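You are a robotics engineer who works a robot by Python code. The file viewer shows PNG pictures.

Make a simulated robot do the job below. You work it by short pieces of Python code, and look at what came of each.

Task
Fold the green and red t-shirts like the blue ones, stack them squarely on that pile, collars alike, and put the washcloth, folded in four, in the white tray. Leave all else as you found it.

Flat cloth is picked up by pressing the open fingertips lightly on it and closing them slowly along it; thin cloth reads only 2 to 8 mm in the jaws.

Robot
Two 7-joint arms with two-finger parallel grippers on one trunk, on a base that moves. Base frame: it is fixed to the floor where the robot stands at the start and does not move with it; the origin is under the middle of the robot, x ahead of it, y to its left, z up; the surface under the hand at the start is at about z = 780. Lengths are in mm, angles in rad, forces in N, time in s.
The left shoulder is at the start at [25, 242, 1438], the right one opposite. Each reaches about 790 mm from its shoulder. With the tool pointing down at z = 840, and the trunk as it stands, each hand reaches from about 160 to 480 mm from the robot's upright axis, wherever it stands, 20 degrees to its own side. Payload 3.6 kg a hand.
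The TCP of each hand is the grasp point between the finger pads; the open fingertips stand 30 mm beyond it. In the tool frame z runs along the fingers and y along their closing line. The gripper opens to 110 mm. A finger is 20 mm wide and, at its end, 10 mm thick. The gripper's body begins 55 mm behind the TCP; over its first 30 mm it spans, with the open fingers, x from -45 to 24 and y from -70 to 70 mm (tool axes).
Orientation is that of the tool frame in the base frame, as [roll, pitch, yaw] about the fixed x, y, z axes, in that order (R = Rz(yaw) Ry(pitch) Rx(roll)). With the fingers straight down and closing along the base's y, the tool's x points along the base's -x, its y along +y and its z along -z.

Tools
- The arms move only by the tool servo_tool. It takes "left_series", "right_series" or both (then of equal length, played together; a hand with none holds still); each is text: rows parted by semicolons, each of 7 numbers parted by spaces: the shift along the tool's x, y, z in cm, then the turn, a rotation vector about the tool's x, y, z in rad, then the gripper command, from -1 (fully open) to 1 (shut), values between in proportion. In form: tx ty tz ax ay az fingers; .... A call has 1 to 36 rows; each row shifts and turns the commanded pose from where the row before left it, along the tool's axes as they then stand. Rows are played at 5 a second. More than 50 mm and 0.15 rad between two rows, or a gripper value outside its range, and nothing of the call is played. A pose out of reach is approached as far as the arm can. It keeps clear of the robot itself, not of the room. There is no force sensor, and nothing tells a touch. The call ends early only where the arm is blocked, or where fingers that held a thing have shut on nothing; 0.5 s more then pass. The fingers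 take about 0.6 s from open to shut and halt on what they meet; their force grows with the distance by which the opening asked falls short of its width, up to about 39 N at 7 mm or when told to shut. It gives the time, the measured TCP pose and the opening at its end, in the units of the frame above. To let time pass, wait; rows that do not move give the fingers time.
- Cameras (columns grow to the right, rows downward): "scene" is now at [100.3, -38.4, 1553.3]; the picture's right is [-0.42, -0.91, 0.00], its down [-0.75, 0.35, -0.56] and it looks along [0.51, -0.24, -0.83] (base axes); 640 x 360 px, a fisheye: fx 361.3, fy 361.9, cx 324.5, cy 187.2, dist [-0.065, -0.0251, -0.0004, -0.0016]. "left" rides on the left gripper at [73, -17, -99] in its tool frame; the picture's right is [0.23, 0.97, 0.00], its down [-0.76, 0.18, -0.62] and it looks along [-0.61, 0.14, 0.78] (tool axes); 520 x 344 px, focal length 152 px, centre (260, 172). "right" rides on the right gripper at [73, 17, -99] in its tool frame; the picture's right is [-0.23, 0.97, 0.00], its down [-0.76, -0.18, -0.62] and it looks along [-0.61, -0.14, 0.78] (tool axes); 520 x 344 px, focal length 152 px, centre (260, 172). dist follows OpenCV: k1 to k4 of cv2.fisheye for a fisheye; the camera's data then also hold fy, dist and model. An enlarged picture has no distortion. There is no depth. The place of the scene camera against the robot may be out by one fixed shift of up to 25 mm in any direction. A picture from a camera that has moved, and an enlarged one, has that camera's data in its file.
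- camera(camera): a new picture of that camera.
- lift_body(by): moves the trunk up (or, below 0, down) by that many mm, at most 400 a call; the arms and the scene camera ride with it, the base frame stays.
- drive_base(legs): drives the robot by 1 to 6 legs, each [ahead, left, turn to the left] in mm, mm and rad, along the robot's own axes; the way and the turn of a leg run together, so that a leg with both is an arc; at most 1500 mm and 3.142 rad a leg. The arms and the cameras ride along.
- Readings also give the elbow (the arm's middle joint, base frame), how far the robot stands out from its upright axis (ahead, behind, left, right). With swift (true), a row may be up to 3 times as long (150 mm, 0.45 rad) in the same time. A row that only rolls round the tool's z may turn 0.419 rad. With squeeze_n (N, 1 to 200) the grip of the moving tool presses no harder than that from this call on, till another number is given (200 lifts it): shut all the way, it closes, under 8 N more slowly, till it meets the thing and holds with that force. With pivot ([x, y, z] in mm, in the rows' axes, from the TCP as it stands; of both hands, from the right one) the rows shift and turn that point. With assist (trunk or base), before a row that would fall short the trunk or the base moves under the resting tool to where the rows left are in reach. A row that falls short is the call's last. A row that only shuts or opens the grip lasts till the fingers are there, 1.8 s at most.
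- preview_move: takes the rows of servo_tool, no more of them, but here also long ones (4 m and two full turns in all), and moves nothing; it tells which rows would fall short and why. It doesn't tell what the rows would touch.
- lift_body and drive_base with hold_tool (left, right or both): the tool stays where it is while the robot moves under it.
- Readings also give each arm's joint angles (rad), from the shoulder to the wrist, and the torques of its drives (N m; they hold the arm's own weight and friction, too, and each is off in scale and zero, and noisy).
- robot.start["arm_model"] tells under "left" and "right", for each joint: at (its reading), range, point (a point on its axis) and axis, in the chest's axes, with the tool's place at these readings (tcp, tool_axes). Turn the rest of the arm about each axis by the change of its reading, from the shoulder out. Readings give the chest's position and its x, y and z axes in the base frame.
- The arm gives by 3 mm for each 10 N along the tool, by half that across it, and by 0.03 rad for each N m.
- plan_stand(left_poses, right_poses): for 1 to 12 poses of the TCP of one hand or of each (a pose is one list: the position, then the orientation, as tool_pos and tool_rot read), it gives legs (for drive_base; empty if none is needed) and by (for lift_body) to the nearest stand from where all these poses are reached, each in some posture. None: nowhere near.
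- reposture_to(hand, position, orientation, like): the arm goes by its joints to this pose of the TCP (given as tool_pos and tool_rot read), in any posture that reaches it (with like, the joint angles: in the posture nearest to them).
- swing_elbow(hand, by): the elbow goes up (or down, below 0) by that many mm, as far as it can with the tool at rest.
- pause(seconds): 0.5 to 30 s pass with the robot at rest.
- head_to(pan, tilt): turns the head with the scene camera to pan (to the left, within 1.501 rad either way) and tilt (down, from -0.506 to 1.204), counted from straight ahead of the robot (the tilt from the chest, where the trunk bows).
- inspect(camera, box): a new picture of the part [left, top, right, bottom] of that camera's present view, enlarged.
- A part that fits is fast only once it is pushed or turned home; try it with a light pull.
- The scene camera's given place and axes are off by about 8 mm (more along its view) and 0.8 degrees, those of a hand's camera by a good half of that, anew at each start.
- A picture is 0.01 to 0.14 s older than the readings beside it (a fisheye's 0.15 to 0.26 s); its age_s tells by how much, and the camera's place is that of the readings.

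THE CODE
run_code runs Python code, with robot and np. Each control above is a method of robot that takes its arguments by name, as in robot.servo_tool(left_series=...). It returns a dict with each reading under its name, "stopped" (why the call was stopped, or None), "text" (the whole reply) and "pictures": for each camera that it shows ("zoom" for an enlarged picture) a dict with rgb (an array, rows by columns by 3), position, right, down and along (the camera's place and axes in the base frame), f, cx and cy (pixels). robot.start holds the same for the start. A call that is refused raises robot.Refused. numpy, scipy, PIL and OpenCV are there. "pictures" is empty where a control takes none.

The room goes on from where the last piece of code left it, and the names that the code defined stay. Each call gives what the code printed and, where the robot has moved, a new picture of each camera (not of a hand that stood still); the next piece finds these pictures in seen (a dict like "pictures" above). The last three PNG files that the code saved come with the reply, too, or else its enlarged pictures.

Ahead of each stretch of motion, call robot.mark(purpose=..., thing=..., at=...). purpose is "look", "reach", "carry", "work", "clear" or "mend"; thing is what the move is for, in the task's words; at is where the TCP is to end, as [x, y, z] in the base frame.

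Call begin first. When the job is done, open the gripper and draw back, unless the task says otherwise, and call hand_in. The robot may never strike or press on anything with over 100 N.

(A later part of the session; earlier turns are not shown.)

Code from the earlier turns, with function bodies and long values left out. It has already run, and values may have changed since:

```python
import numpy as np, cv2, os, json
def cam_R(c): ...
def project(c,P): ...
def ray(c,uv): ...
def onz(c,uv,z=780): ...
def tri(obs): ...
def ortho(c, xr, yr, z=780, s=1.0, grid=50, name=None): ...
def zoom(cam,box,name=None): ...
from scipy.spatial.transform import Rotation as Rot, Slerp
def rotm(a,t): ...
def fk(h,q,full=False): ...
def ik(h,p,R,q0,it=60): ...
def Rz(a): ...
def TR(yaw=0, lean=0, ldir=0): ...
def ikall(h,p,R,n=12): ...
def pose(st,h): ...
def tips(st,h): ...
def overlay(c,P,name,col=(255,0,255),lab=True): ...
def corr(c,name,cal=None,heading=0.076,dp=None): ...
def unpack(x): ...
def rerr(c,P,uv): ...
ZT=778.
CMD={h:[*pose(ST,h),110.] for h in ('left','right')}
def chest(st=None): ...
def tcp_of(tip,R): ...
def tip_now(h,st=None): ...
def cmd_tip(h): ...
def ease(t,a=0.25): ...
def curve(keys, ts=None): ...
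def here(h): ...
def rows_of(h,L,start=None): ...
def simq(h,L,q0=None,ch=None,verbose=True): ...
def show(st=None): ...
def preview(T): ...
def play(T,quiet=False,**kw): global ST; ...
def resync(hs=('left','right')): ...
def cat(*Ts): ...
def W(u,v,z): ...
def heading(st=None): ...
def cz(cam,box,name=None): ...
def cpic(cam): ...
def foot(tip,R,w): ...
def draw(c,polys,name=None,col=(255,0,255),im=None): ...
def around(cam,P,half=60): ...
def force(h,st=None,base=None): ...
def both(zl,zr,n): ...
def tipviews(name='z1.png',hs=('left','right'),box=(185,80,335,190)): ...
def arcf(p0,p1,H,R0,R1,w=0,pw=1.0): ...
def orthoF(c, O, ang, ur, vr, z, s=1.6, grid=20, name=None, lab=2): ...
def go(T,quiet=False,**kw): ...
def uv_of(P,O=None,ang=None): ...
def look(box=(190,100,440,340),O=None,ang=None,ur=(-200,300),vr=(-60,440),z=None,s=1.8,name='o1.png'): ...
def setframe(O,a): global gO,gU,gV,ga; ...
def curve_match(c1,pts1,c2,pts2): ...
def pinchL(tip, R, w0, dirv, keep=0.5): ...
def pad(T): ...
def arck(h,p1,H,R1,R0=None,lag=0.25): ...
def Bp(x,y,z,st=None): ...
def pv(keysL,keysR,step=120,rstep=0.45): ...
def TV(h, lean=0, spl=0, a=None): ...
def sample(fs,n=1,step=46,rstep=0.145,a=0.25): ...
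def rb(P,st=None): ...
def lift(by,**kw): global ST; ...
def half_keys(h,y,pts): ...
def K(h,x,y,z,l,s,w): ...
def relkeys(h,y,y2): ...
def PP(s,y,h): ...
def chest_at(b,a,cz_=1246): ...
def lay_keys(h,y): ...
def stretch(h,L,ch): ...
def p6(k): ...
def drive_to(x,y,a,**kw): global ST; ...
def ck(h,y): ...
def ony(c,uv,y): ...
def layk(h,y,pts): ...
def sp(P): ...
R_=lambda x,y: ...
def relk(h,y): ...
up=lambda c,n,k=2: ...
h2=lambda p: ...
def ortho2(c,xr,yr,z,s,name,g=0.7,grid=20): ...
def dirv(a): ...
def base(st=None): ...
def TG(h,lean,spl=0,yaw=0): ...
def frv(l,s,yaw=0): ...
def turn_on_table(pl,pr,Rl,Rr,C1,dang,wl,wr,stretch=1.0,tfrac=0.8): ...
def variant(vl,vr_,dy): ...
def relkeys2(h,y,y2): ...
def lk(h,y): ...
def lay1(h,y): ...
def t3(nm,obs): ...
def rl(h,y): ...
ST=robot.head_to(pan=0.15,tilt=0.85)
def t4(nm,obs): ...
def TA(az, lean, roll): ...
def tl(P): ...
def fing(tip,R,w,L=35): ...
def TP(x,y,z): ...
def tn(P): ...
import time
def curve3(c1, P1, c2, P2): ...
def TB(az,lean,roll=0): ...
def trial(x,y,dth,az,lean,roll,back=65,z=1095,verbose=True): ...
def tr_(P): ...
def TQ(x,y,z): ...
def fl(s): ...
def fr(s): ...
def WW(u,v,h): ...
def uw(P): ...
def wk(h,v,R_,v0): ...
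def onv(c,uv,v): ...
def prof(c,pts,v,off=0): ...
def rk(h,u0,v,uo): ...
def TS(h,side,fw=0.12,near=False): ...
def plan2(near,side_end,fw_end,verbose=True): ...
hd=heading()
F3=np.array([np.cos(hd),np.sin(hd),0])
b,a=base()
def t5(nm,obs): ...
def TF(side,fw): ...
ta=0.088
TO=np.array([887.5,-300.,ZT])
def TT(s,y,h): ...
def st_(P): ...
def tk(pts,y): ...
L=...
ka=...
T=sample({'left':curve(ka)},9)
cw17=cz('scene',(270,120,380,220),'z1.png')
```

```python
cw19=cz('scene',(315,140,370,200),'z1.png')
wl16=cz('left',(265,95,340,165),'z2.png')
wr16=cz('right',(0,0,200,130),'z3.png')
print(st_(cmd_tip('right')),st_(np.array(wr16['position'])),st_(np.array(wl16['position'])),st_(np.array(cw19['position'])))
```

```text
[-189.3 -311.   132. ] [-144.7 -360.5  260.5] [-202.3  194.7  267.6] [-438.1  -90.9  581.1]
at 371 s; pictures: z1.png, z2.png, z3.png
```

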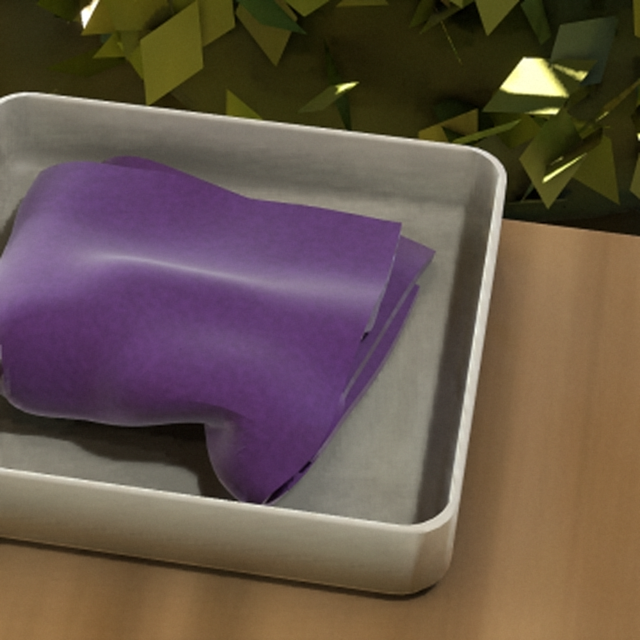

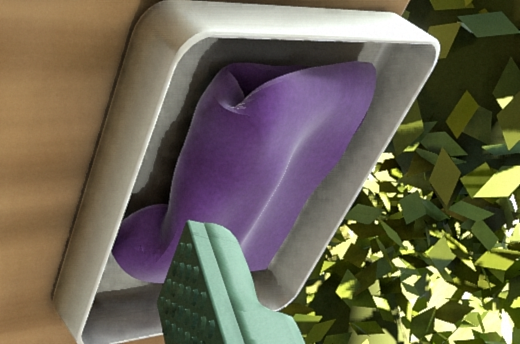

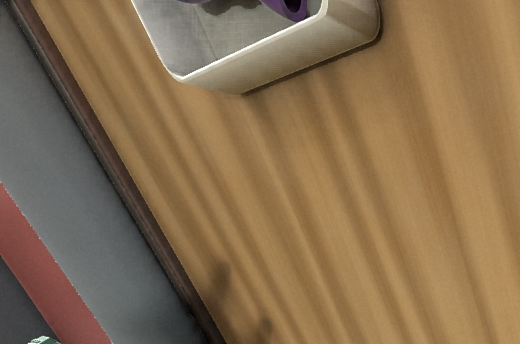

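```python
e=curve3(cw17,[(250,270),(330,283),(420,303),(200,405),(280,412),(372,478)],wl16,[(320,125),(292,160),(270,205),(245,250)]); print([st_(p) for p in e[:3]])
Rg=TV('left',0.45,0.05,ta); pg=TT(53,12,21)
ka=[here('left'),(TT(0,40,120),TV('left',0.48,0.08,ta),44),(pg+[0,0,45],Rg,44),(pg,Rg,44)]
T=sample({'left':curve(ka)},10)
print(preview(T))
robot.mark(purpose='mend',thing='washcloth',at=[float(v) for v in tcp_of(pg,Rg)])
r=go(T)
cw17=cz('scene',(270,120,380,220),'z1.png')
wl14=cz('left',(180,50,380,200),'z3.png')
```

```text
(250, 270) [ 951. -271.  840.] [680.  130.5] 0.1
(330, 283) [ 956. -299.  836.] [681.8 102. ] 0.4
(420, 303) [ 992. -324.  804.] [714.3  73. ] 5.6
(200, 405) [ 887. -270.  866.] [616.2 138.1] 18.4
(280, 412) [ 913. -289.  843.] [640.2 116.7] 21.7
(372, 478) [ 932. -313.  815.] [656.   90.8] 35.9
[array([66.2, 23.6, 61.9]), array([68.7, -4.8, 58.2]), array([101.9, -33.1,  26.3])]
every row is in reach
left tip [ 940.2 -282.3  798.8] cmd [ 939.2 -283.4  799. ] w 41.8 q [1.058, 0.113, -1.063, 0.716, 0.969, -1.11, -0.698] tq [15.9, 0.43, 3.04, 3.81, -0.21, 0.12, 0.08]
right tip [ 727.2 -626.5  909.3] cmd [ 726.3 -626.4  910. ] w 19.6 q [0.267, 0.182, -0.026, 2.135, 2.592, 2.642, -0.845] tq [5.94, 1.56, 1.64, 5.45, 0.31, 0.01, 0.05]
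at 374 s; pictures: scene, left, z1.png, z3.png
```

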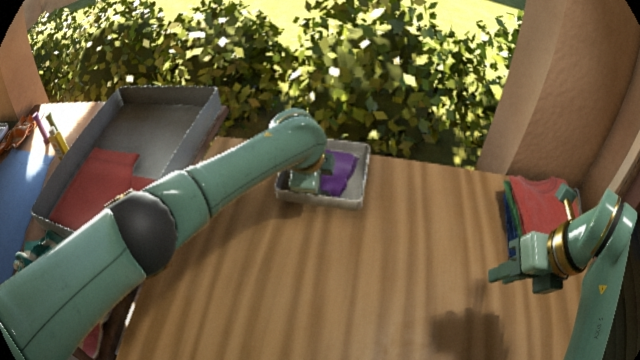

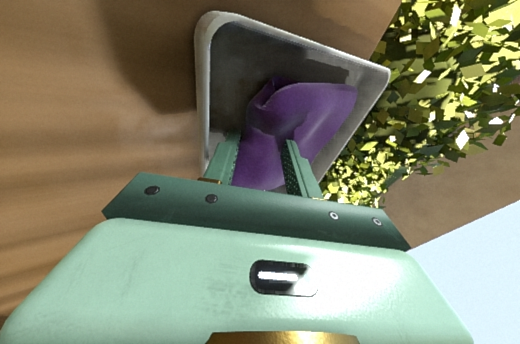

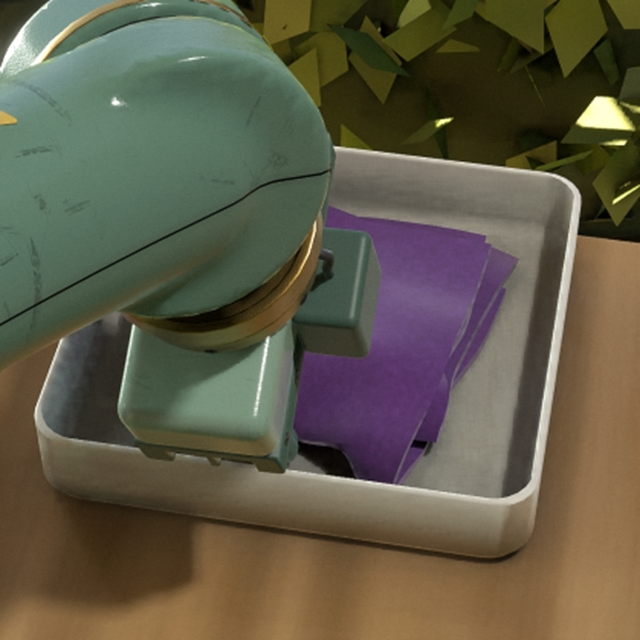

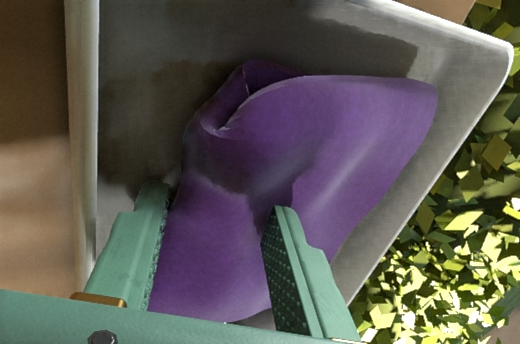

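```python
L=[(pg+np.array([0,0,-0.1*(44-w)]),Rg,w) for w in (36,28,20,12,4,0,0)]
robot.mark(purpose='mend',thing='washcloth',at=[float(v) for v in tcp_of(pg,Rg)])
r=go({'left':L})
if r and ST['left_width']>3:
    ka=[here('left'),(TT(62,10,90),TV('left',0.45,0.05,ta),0),(TT(40,0,185),TV('left',0.45,0.05,ta),0),(Bp(470,70,ZT+190),TV('left',0.25,0.05,hd),0),(Bp(400,60,ZT+170),TV('left',0.1,0.05,hd),0)]
    T=sample({'left':curve(ka)},14)
    robot.mark(purpose='mend',thing='washcloth',at=[float(v) for v in tcp_of(*T['left'][-1][:2])])
    r=go(T)
    time.sleep(2.5)
cw17=cz('scene',(220,180,420,350),'z1.png')
wl14=cz('left',(170,40,370,190),'z3.png')
wr14=cz('right',(0,40,240,240),'z2.png')
```

```text
left tip [ 941.4 -282.8  798.3] cmd [ 939.2 -283.4  794.6] w 11.5 q [1.058, 0.108, -1.066, 0.707, 0.958, -1.098, -0.696] tq [11.63, 0.5, 1.81, 1.82, 0.1, -0.43, -0.02]
right tip [ 726.9 -626.8  909.5] cmd [ 726.3 -626.4  910. ] w 19.6 q [0.267, 0.182, -0.026, 2.135, 2.592, 2.642, -0.845] tq [6.43, 2.74, 1.37, 5.06, 0.26, 0.03, 0.05]
left tip [ 681.5 -371.4  947.7] cmd [ 680.2 -371.9  948. ] w 10.4 q [1.119, 0.422, -1.225, 2.009, 1.85, -2.244, 0.646] tq [11.8, 0.03, 6.23, 2.21, 0.0, 0.06, 0.04]
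right tip [ 727.5 -626.7  909.1] cmd [ 726.3 -626.4  910. ] w 19.6 q [0.267, 0.182, -0.026, 2.133, 2.592, 2.642, -0.845] tq [6.33, 1.82, 2.2, 5.47, 0.24, 0.12, 0.03]
at 381 s; pictures: scene, left, z1.png, z3.png, z2.png
```

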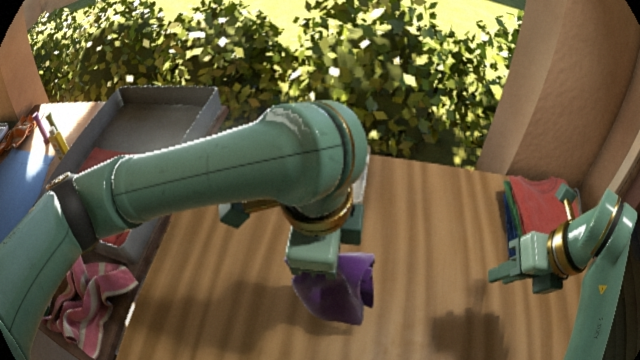

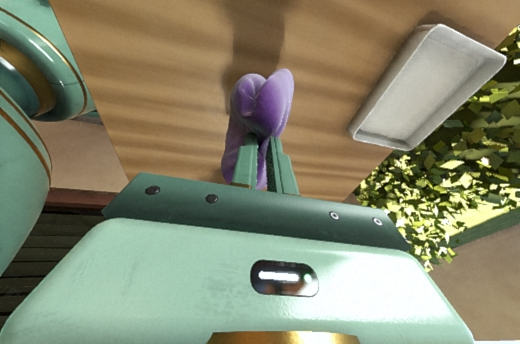

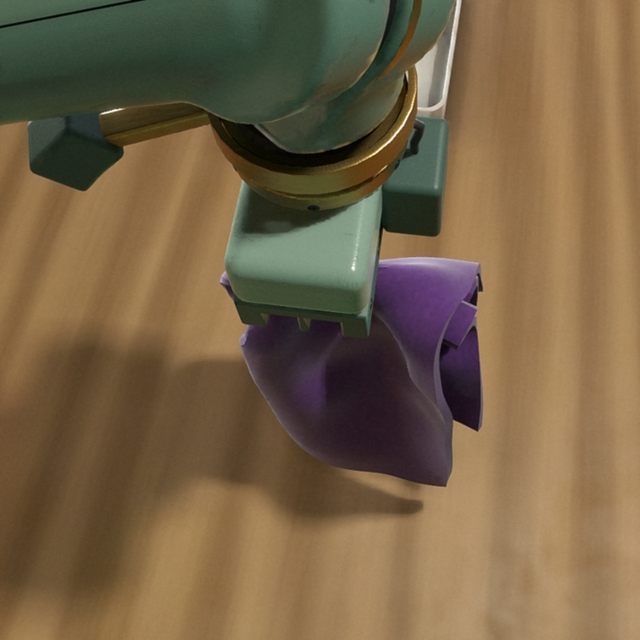

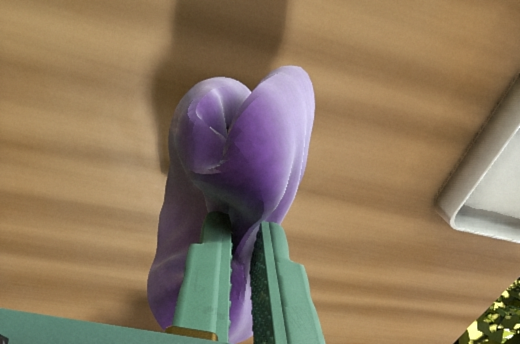

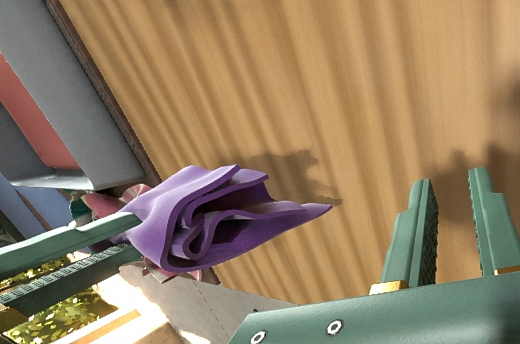

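```python
cw18=cz('scene',(335,245,400,330),'z1.png')
wr15=cz('right',(55,105,165,180),'z2.png')
def t6(nm,obs):
    P,res=tri(obs); print(nm,rb(P),round(P[2]-ZT,1),np.round(res,1)); return P
K1=t6('K1',[(cw17,(447,486)),(wr14,(332,206))])
for q in [(290,202),(267,176),(238,166)]: t6('K2 '+str(q),[(cw17,(481,430)),(wr14,q)])
```

```text
K1 [361.5  -0.4] 32.4 [0.2 0.2]
K2 (290, 202) [381.   -8.8] 83.4 [7.8 7.8]
K2 (267, 176) [396.2  -4.4] 83.9 [22.8 22.8]
K2 (238, 166) [401.1  -2. ] 98.7 [32.8 32.8]
at 381 s; pictures: z1.png, z2.png
```

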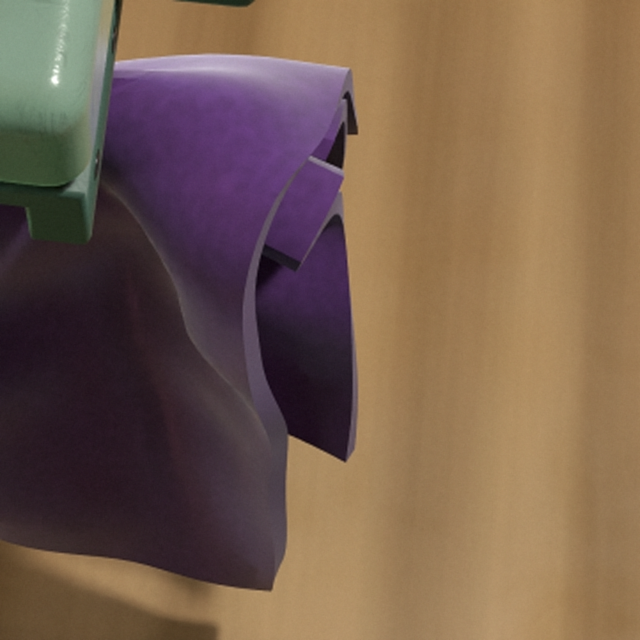

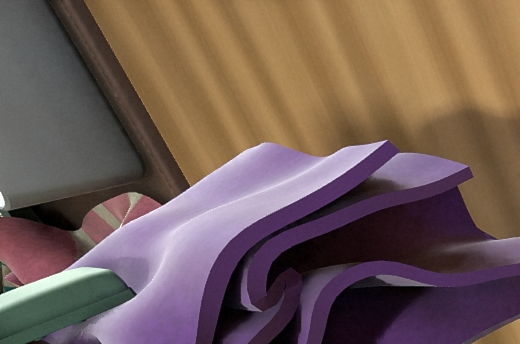

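```python
ka=[here('left'),K('left',425,70,128,0.05,0.05,0),K('left',470,80,72,0.0,0.05,0),K('left',492,82,36,-0.05,0.05,0)]
T1=sample({'left':curve(ka)},7)
e1=T1['left'][-1]
Rn=TR(hd)  # vertical, closing across the heading, camera toward me
kb=[e1,(e1[0]+[0,0,2],e1[1],34),(e1[0]+[0,0,50],Slerp([0,1],Rot.from_matrix([e1[1],Rn]))(0.12).as_matrix(),34),(Bp(440,60,ZT+105),Slerp([0,1],Rot.from_matrix([e1[1],Rn]))(0.6).as_matrix(),34)]
T2=sample({'left':curve(kb,[0,2,4.5,10])},10,a=0)
T=cat(T1,T2); print(len(T['left']),preview(T))
robot.mark(purpose='mend',thing='washcloth',at=[float(v) for v in tcp_of(*e1[:2])])
r=go(T)
cw17=cz('scene',(250,200,420,340),'z1.png')
orthoF(cw17,np.r_[b,0],hd,(320,560),(-180,60),ZT+5,s=3.2,grid=10,name='o1.png')
wl14=cz('left',(170,40,370,190),'z3.png')
```

```text
17 every row is in reach
left tip [ 721.6 -366.3  883.2] cmd [ 720.8 -367.1  883. ] w 34.4 q [1.028, 0.335, -1.187, 1.665, 1.73, -2.135, 1.276] tq [13.59, 0.28, 5.78, 3.02, 0.09, -0.09, -0.02]
right tip [ 727.3 -626.8  909.3] cmd [ 726.3 -626.4  910. ] w 19.6 q [0.269, 0.183, -0.026, 2.135, 2.592, 2.644, -0.845] tq [5.76, 1.9, 1.82, 5.28, 0.3, 0.01, 0.0]
at 386 s; pictures: scene, left, z1.png, o1.png, z3.png
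```

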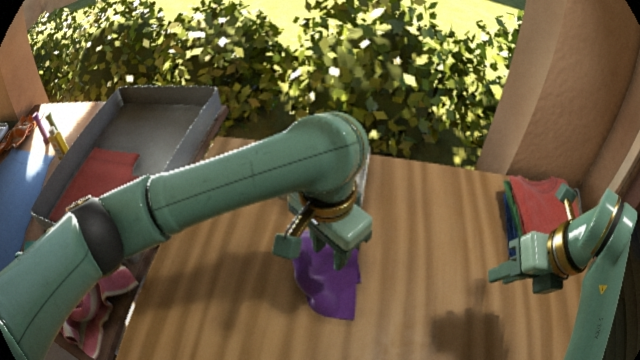

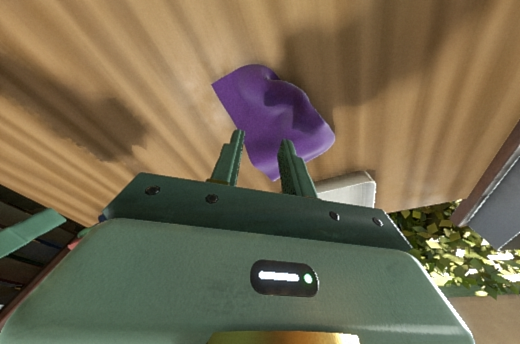

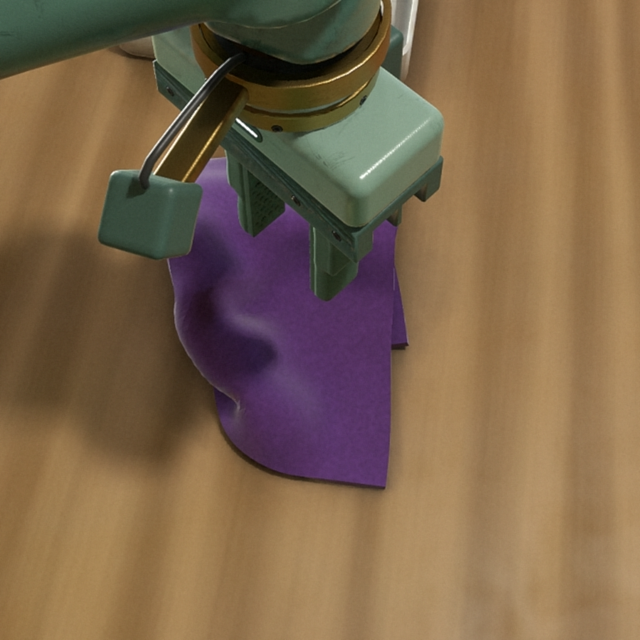

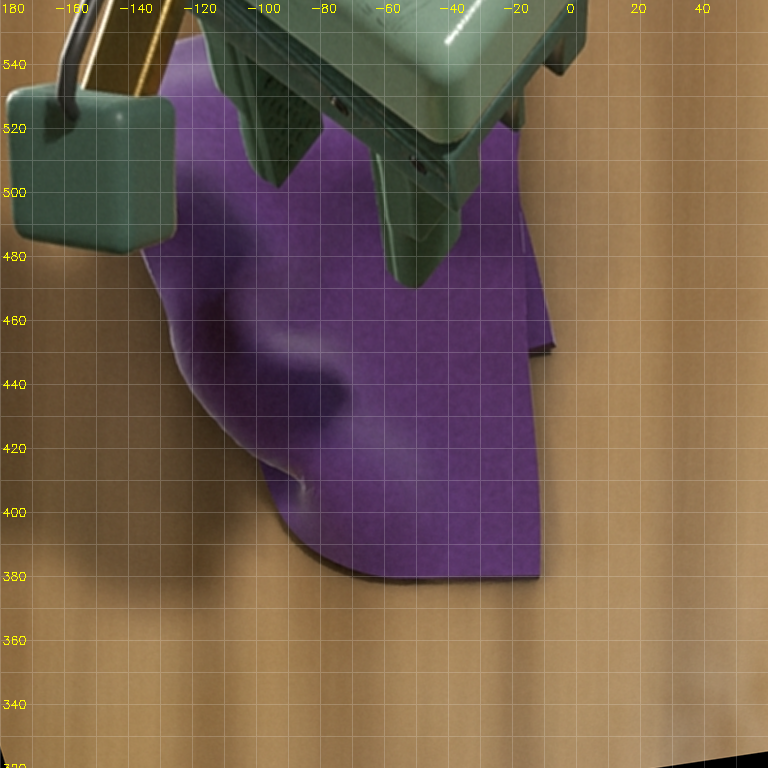

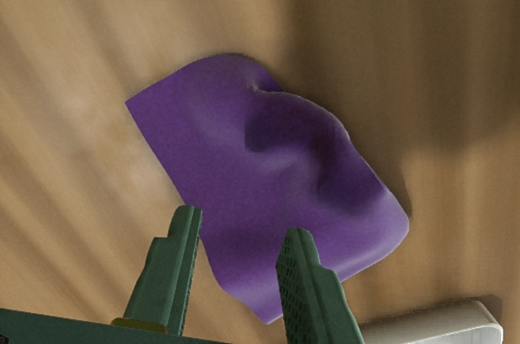

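```python
L3=np.array([-np.sin(hd),np.cos(hd),0])
Rk=rotm(F3,0.06)@TR(hd,0.02,hd); pk=Bp(394,20.5,ZT+2.4)
T1=sample({'left':curve([here('left'),(pk+[0,0,35],Rk,33),(pk,Rk,33)])},7)
robot.mark(purpose='reach',thing='washcloth',at=[float(v) for v in tcp_of(pk,Rk)])
r=go(T1)
wl14=cz('left',(190,80,340,190),'z3.png')
cw17=cz('scene',(290,250,400,340),'z1.png')
```

```text
left tip [ 680.4 -411.2  782. ] cmd [ 679.1 -411.6  780.4] w 34.4 q [0.873, 0.19, -1.347, 1.52, 1.395, -1.965, 1.888] tq [9.8, -1.26, 3.77, 3.83, 0.14, 0.15, 0.0]
right tip [ 727.3 -626.8  909.3] cmd [ 726.3 -626.4  910. ] w 19.6 q [0.267, 0.182, -0.026, 2.133, 2.592, 2.641, -0.845] tq [6.35, 0.97, 1.67, 5.16, 0.32, 0.03, -0.05]
at 388 s; pictures: scene, left, z3.png, z1.png
```

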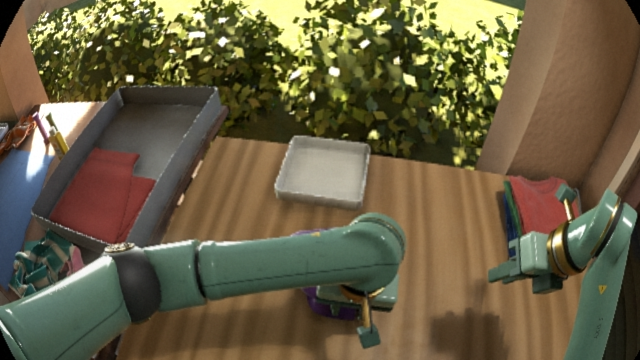

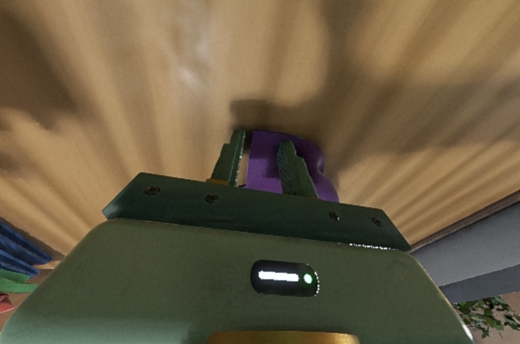

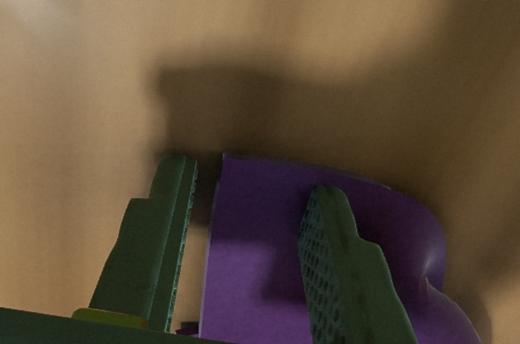

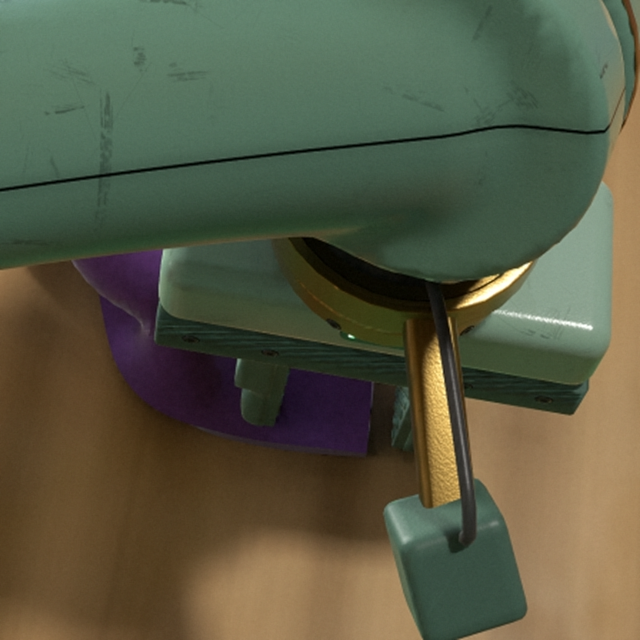

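```python
L=pinchL(pk,Rk,33,L3,0.45)
robot.mark(purpose='reach',thing='washcloth',at=[float(v) for v in tcp_of(L[-1][0],Rk)])
r=go({'left':L})
wl14=cz('left',(190,80,340,190),'z3.png')
if r and 1.5<ST['left_width']<6.5:
    Re=TV('left',0.3,0,hd+2.0); pe=Bp(512,25,1100)
    slp=Slerp([0,1],Rot.from_matrix([Rk,Re]))
    ka=[here('left'),(Bp(420,40,ZT+90),slp(0.3).as_matrix(),0),(Bp(470,35,ZT+210),slp(0.7).as_matrix(),0),(pe,Re,0)]
    T=sample({'left':curve(ka)},14)
    robot.mark(purpose='work',thing='washcloth',at=[float(v) for v in tcp_of(pe,Re)])
    r=go(T); time.sleep(2.8)
```

```text
left tip [ 678.7 -398.8  782.7] cmd [ 677.6 -397.7  780.4] w 3.0 q [0.867, 0.234, -1.339, 1.559, 1.401, -1.96, 1.876] tq [8.39, 0.77, 3.31, 2.44, -0.09, -0.26, 0.02]
right tip [ 727.1 -626.9  909.2] cmd [ 726.3 -626.4  910. ] w 19.6 q [0.267, 0.18, -0.026, 2.133, 2.592, 2.641, -0.845] tq [6.23, 2.19, 1.8, 5.08, 0.26, 0.07, -0.04]
left tip [ 796.3 -394.3 1099.8] cmd [ 795.6 -394.4 1100. ] w 3.0 q [1.822, -0.061, -1.606, 0.949, 2.651, -2.484, 2.402] tq [16.12, 2.68, 5.3, -1.3, -0.16, -0.25, 0.06]
right tip [ 727.3 -626.6  909.1] cmd [ 726.3 -626.4  910. ] w 19.6 q [0.265, 0.18, -0.024, 2.131, 2.592, 2.639, -0.846] tq [6.71, 1.98, 1.88, 5.19, 0.26, 0.03, 0.03]
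at 392 s; pictures: scene, left, z3.png
```

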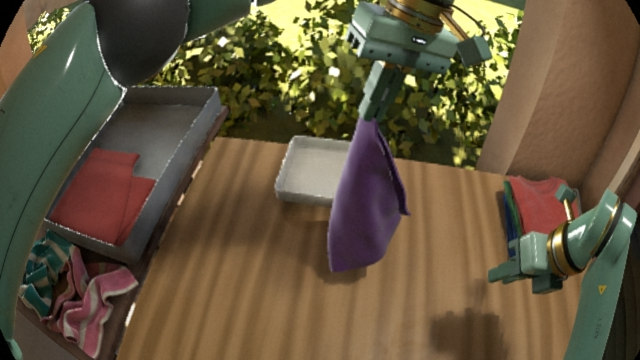

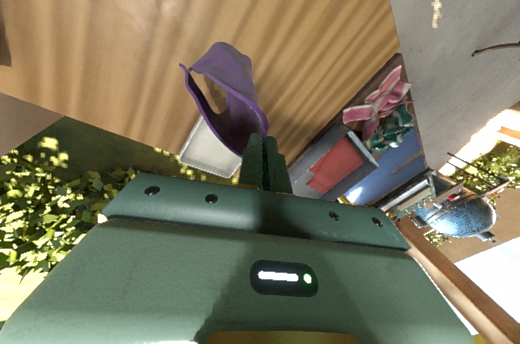

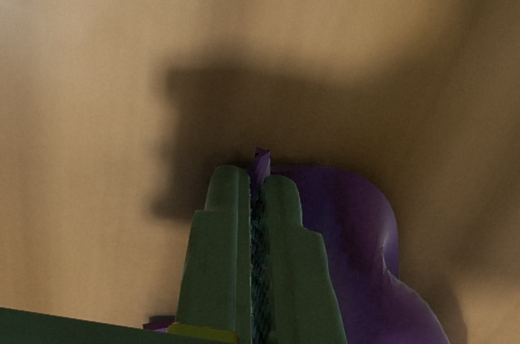

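```python
time.sleep(2.8)
cw10=cz('scene',(270,100,450,300),'z1.png')
wl6=cz('left',(150,10,370,170),'z2.png')
wr6=cz('right',(0,0,260,240),'z3.png')
```

```text
at 396 s; pictures: z1.png, z2.png, z3.png
```

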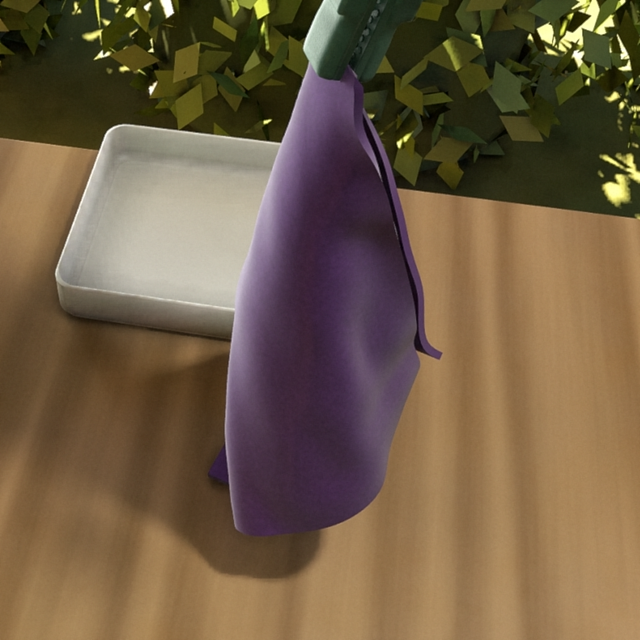

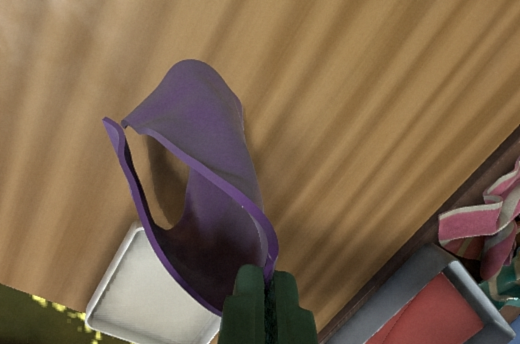

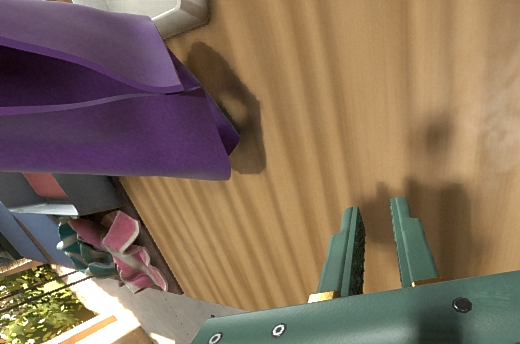

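```python
cw11=cz('scene',(370,175,430,245),'z1.png')
wl7=cz('left',(170,40,240,110),'z2.png')
wr7=cz('right',(80,30,160,95),'z3.png')
Bq=t6('B',[(cw10,(440,355)),(wl6,(106,120)),(wr6,(185,90))])
Dq=t6('D',[(cw10,(419,361)),(wl6,(125,125)),(wr6,(202,88))])
print(np.linalg.norm(Bq-cmd_tip('left')),np.linalg.norm(Dq-cmd_tip('left')))
```

```text
B [518.8 -47.9] 122.0 [6.1 2.1 7.4]
D [522. -38.] 103.5 [10.   4.3  7.8]
212.83781217258223 227.5382266412169
at 397 s; pictures: z1.png, z2.png, z3.png
```

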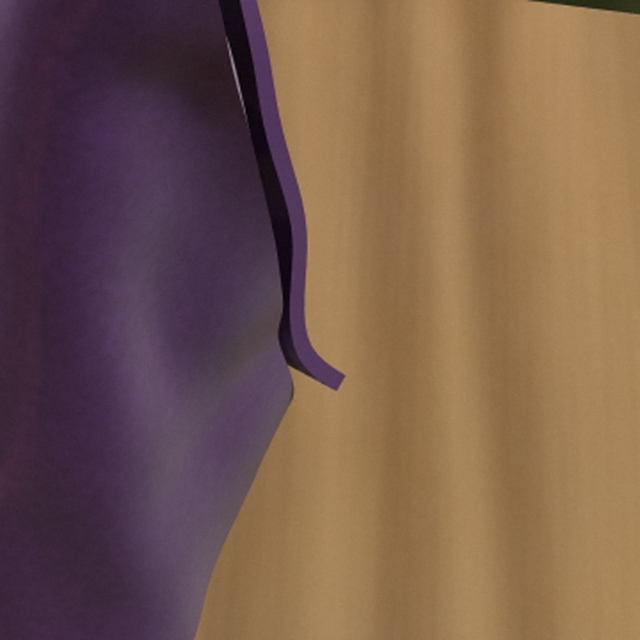

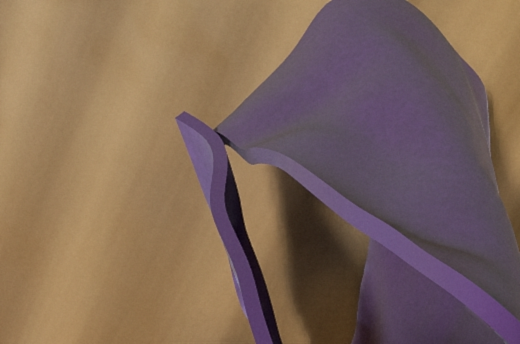

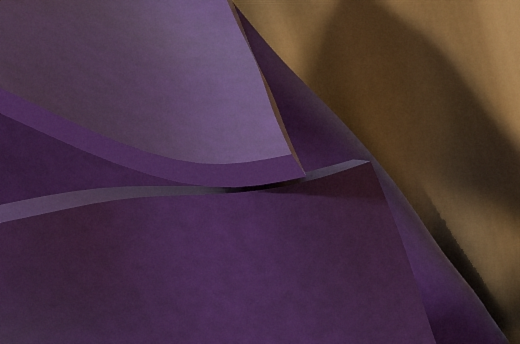

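```python
RB=TB(hd+0.15,1.0,0.35)
Re=TV('left',-0.08,0,hd+1.55); pe=Bp(500,55,1105)
slr=Slerp([0,1],Rot.from_matrix([CMD['right'][1],RB])); print(Rot.from_matrix(RB@CMD['right'][1].T).as_rotvec().round(2))
Rmid=TV('right',0.6,0.1)
kr=[here('right'),(Bp(400,-170,ZT+150),Rmid,28),(Bp(410,-95,ZT+165),RB,36)]
kl=[here('left'),(pe,Re,0),(pe,Re,0)]
T=sample({'left':curve(kl,[0,0.55,1]),'right':curve(kr,[0,0.53,1])},14,a=0.12)
print(len(T['left']),preview(T))
robot.mark(purpose='reach',thing='washcloth',at=[float(v) for v in tcp_of(*T['right'][-1][:2])])
r=go(T); time.sleep(2.8)
```

```text
[ 1.4   0.49 -2.14]
24 every row is in reach
left tip [ 781.8 -365.1 1105. ] cmd [ 780.8 -365.5 1105. ] w 3.0 q [1.599, 0.302, -1.204, 1.477, 2.358, -2.327, 1.991] tq [15.42, 0.99, 6.65, 0.7, -0.02, 0.04, -0.05]
right tip [ 708.7 -524.8  943.2] cmd [ 707.9 -524.6  943. ] w 34.8 q [-0.218, -0.028, -0.48, 2.386, 2.388, 1.323, 2.609] tq [2.03, -1.97, -1.38, 6.13, -0.01, -0.55, -0.01]
at 406 s; pictures: scene, right, left
```

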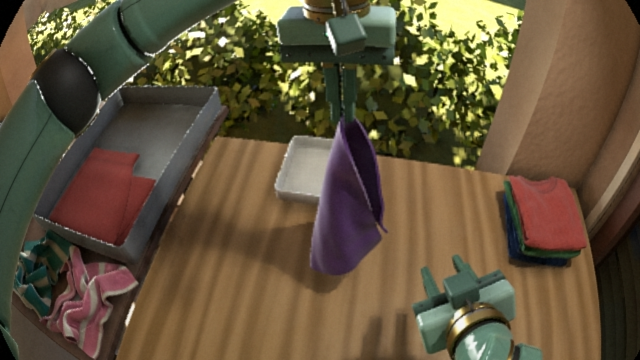

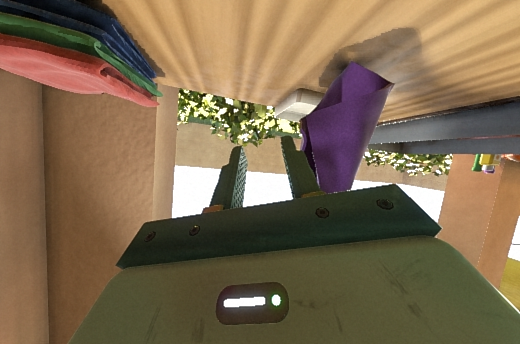

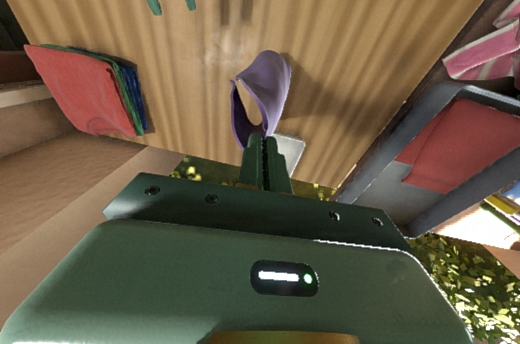

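```python
time.sleep(2.8)
cw10=cz('scene',(260,100,440,300),'z1.png')
wl6=cz('left',(150,10,370,170),'z2.png')
wr6=cz('right',(220,30,440,200),'z3.png')
```

```text
at 407 s; pictures: z1.png, z2.png, z3.png
```

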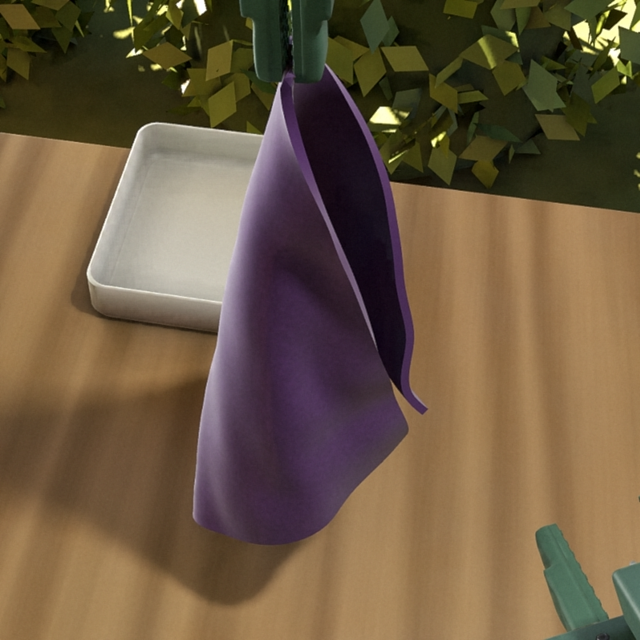

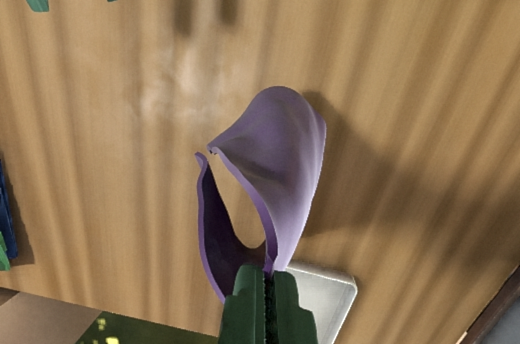

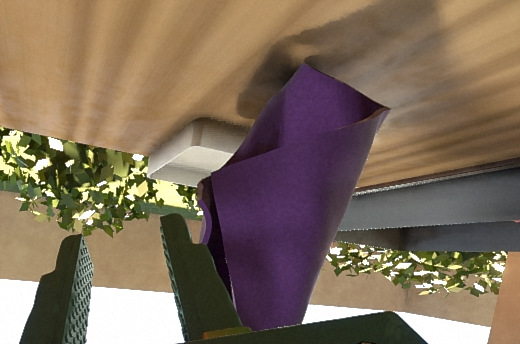

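```python
cw11=cz('scene',(350,180,410,255),'z1.png')
wl7=cz('left',(215,60,285,120),'z2.png')
wr7=cz('right',(280,95,345,160),'z3.png')
Bq=t6('B',[(cw10,(425,412)),(wl6,(198,153)),(wr6,(199,183))])
Dq=t6('D',[(cw10,(409,431)),(wl6,(210,147)),(wr6,(211,173))])
print('B edge up'); eb=curve3(wr6,[(199,200),(208,215),(208,232),(203,243)],cw10,[(425,412),(408,390),(410,340),(398,270),(392,190)])
print('D edge up'); ed=curve3(wr6,[(215,205),(223,250),(232,300)],cw10,[(409,431),(392,385),(370,320),(345,260),(315,190)])
print([round(p[2]-ZT) for p in eb],[round(p[2]-ZT) for p in ed])
```

```text
B [492.8 -23.4] 110.3 [1.6 1.7 1.2]
D [486.8 -16. ] 102.0 [0.5 0.4 0.7]
B edge up
(199, 200) [ 798. -431.  896.] [509.9 -12.5] 0.1
(208, 215) [ 781. -432.  910.] [493.3 -11.3] 0.0
(208, 232) [ 780. -431.  923.] [491.7 -10.1] 0.1
(203, 243) [ 787. -429.  931.] [499.   -9.3] 0.1
D edge up
(215, 205) [ 782. -426.  901.] [494.9  -5.6] 0.1
(223, 250) [ 776. -418.  935.] [489.5   3.5] 0.1
(232, 300) [ 767. -409.  973.] [482.   12.8] 0.1
[118, 132, 145, 153] [123, 157, 195]
at 407 s; pictures: z1.png, z2.png, z3.png
```

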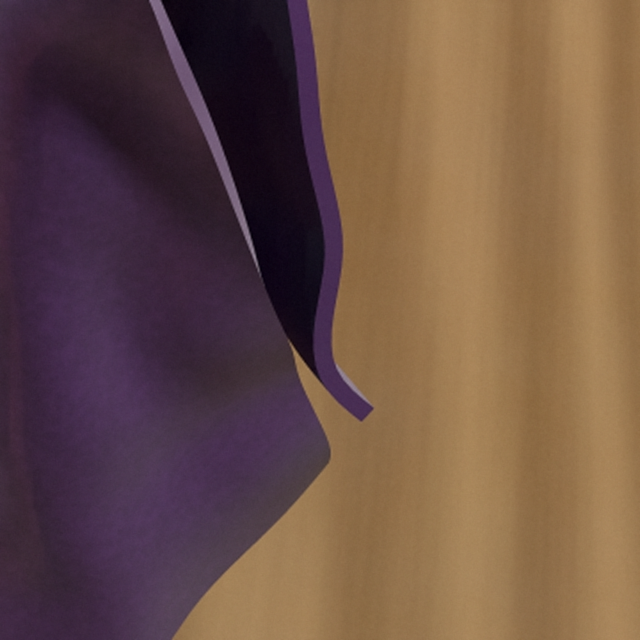

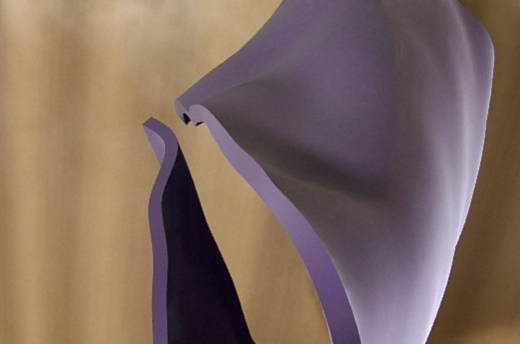

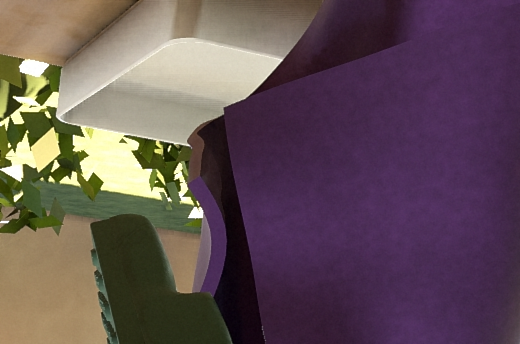

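```python
from PIL import Image
cs=robot.camera(camera='scene')['pictures']['scene']; cl=robot.camera(camera='left')['pictures']['left']; cr=robot.camera(camera='right')['pictures']['right']
Image.fromarray(cs['rgb']).resize((1280,720),Image.LANCZOS).save('a1.png')
Image.fromarray(cl['rgb']).resize((1040,688),Image.LANCZOS).save('a2.png')
Image.fromarray(cr['rgb']).resize((1040,688),Image.LANCZOS).save('a3.png')
```

```text
at 407 s; pictures: a1.png, a2.png, a3.png
```

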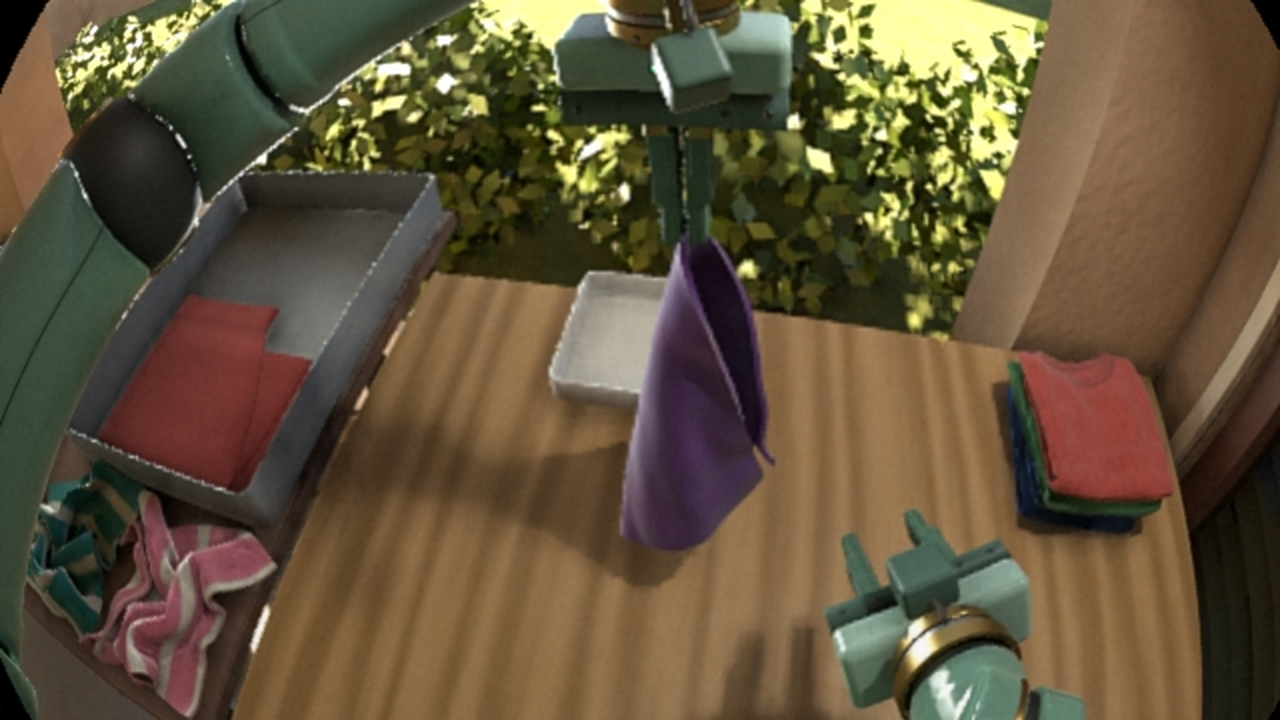

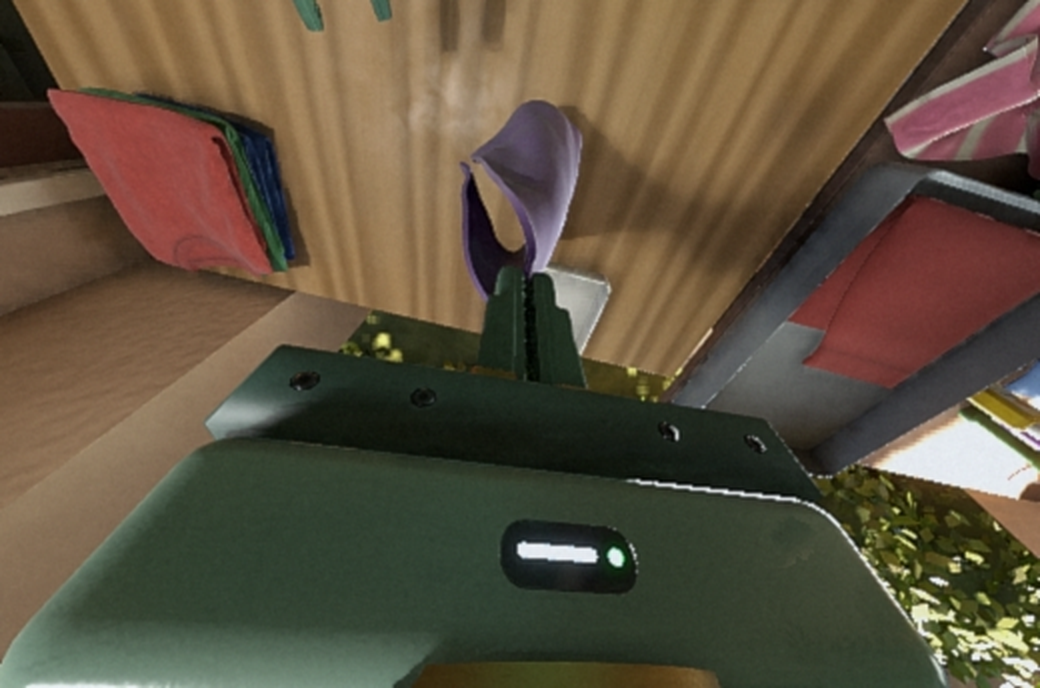

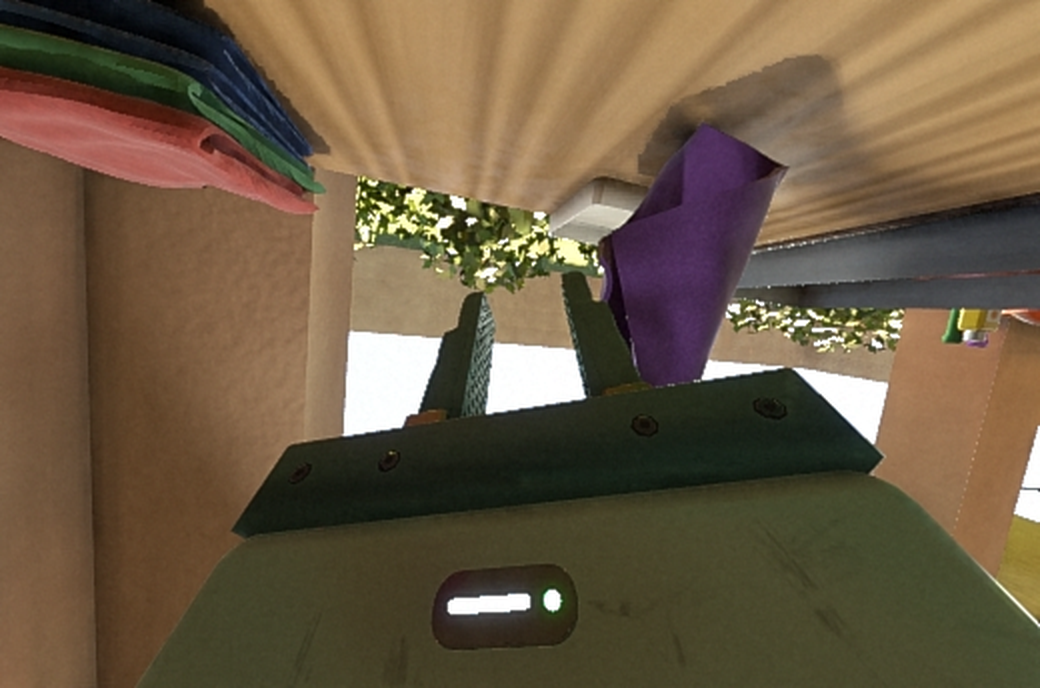

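```python
zs=cz('scene',(340,180,420,260),'z1.png'); zl=cz('left',(210,55,290,135),'z2.png'); zr=cz('right',(270,80,350,160),'z3.png')
print(zs['rgb'].shape)
```

```text
(640, 640, 3)
at 407 s; pictures: z1.png, z2.png, z3.png
```

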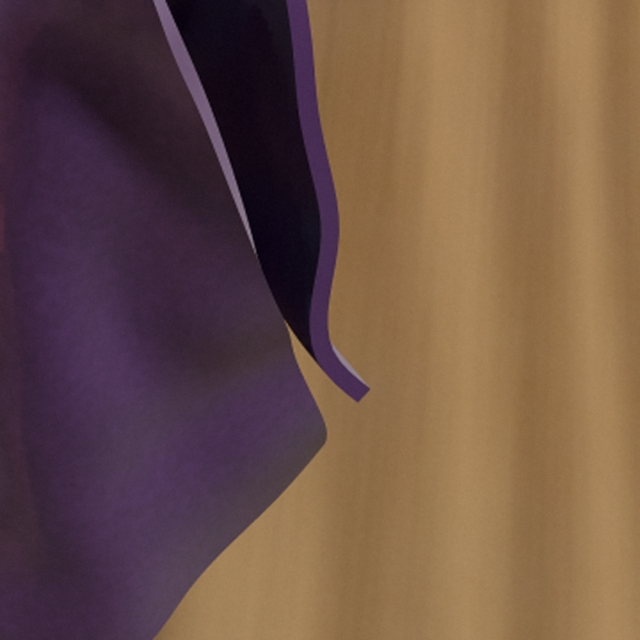

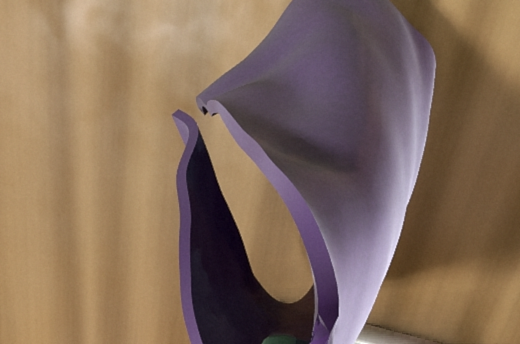

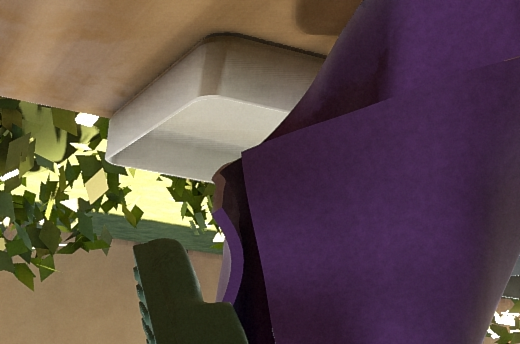

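```python
zs=cz('scene',(300,110,440,250),'z1.png'); zl=cz('left',(205,60,305,160),'z2.png')
print(zs['rgb'].shape, zl['rgb'].shape)
Image.fromarray(zl['rgb']).resize((1040,688),Image.LANCZOS).save('z2.png')
```

```text
(640, 640, 3) (344, 520, 3)
at 407 s; pictures: z1.png, z2.png
```

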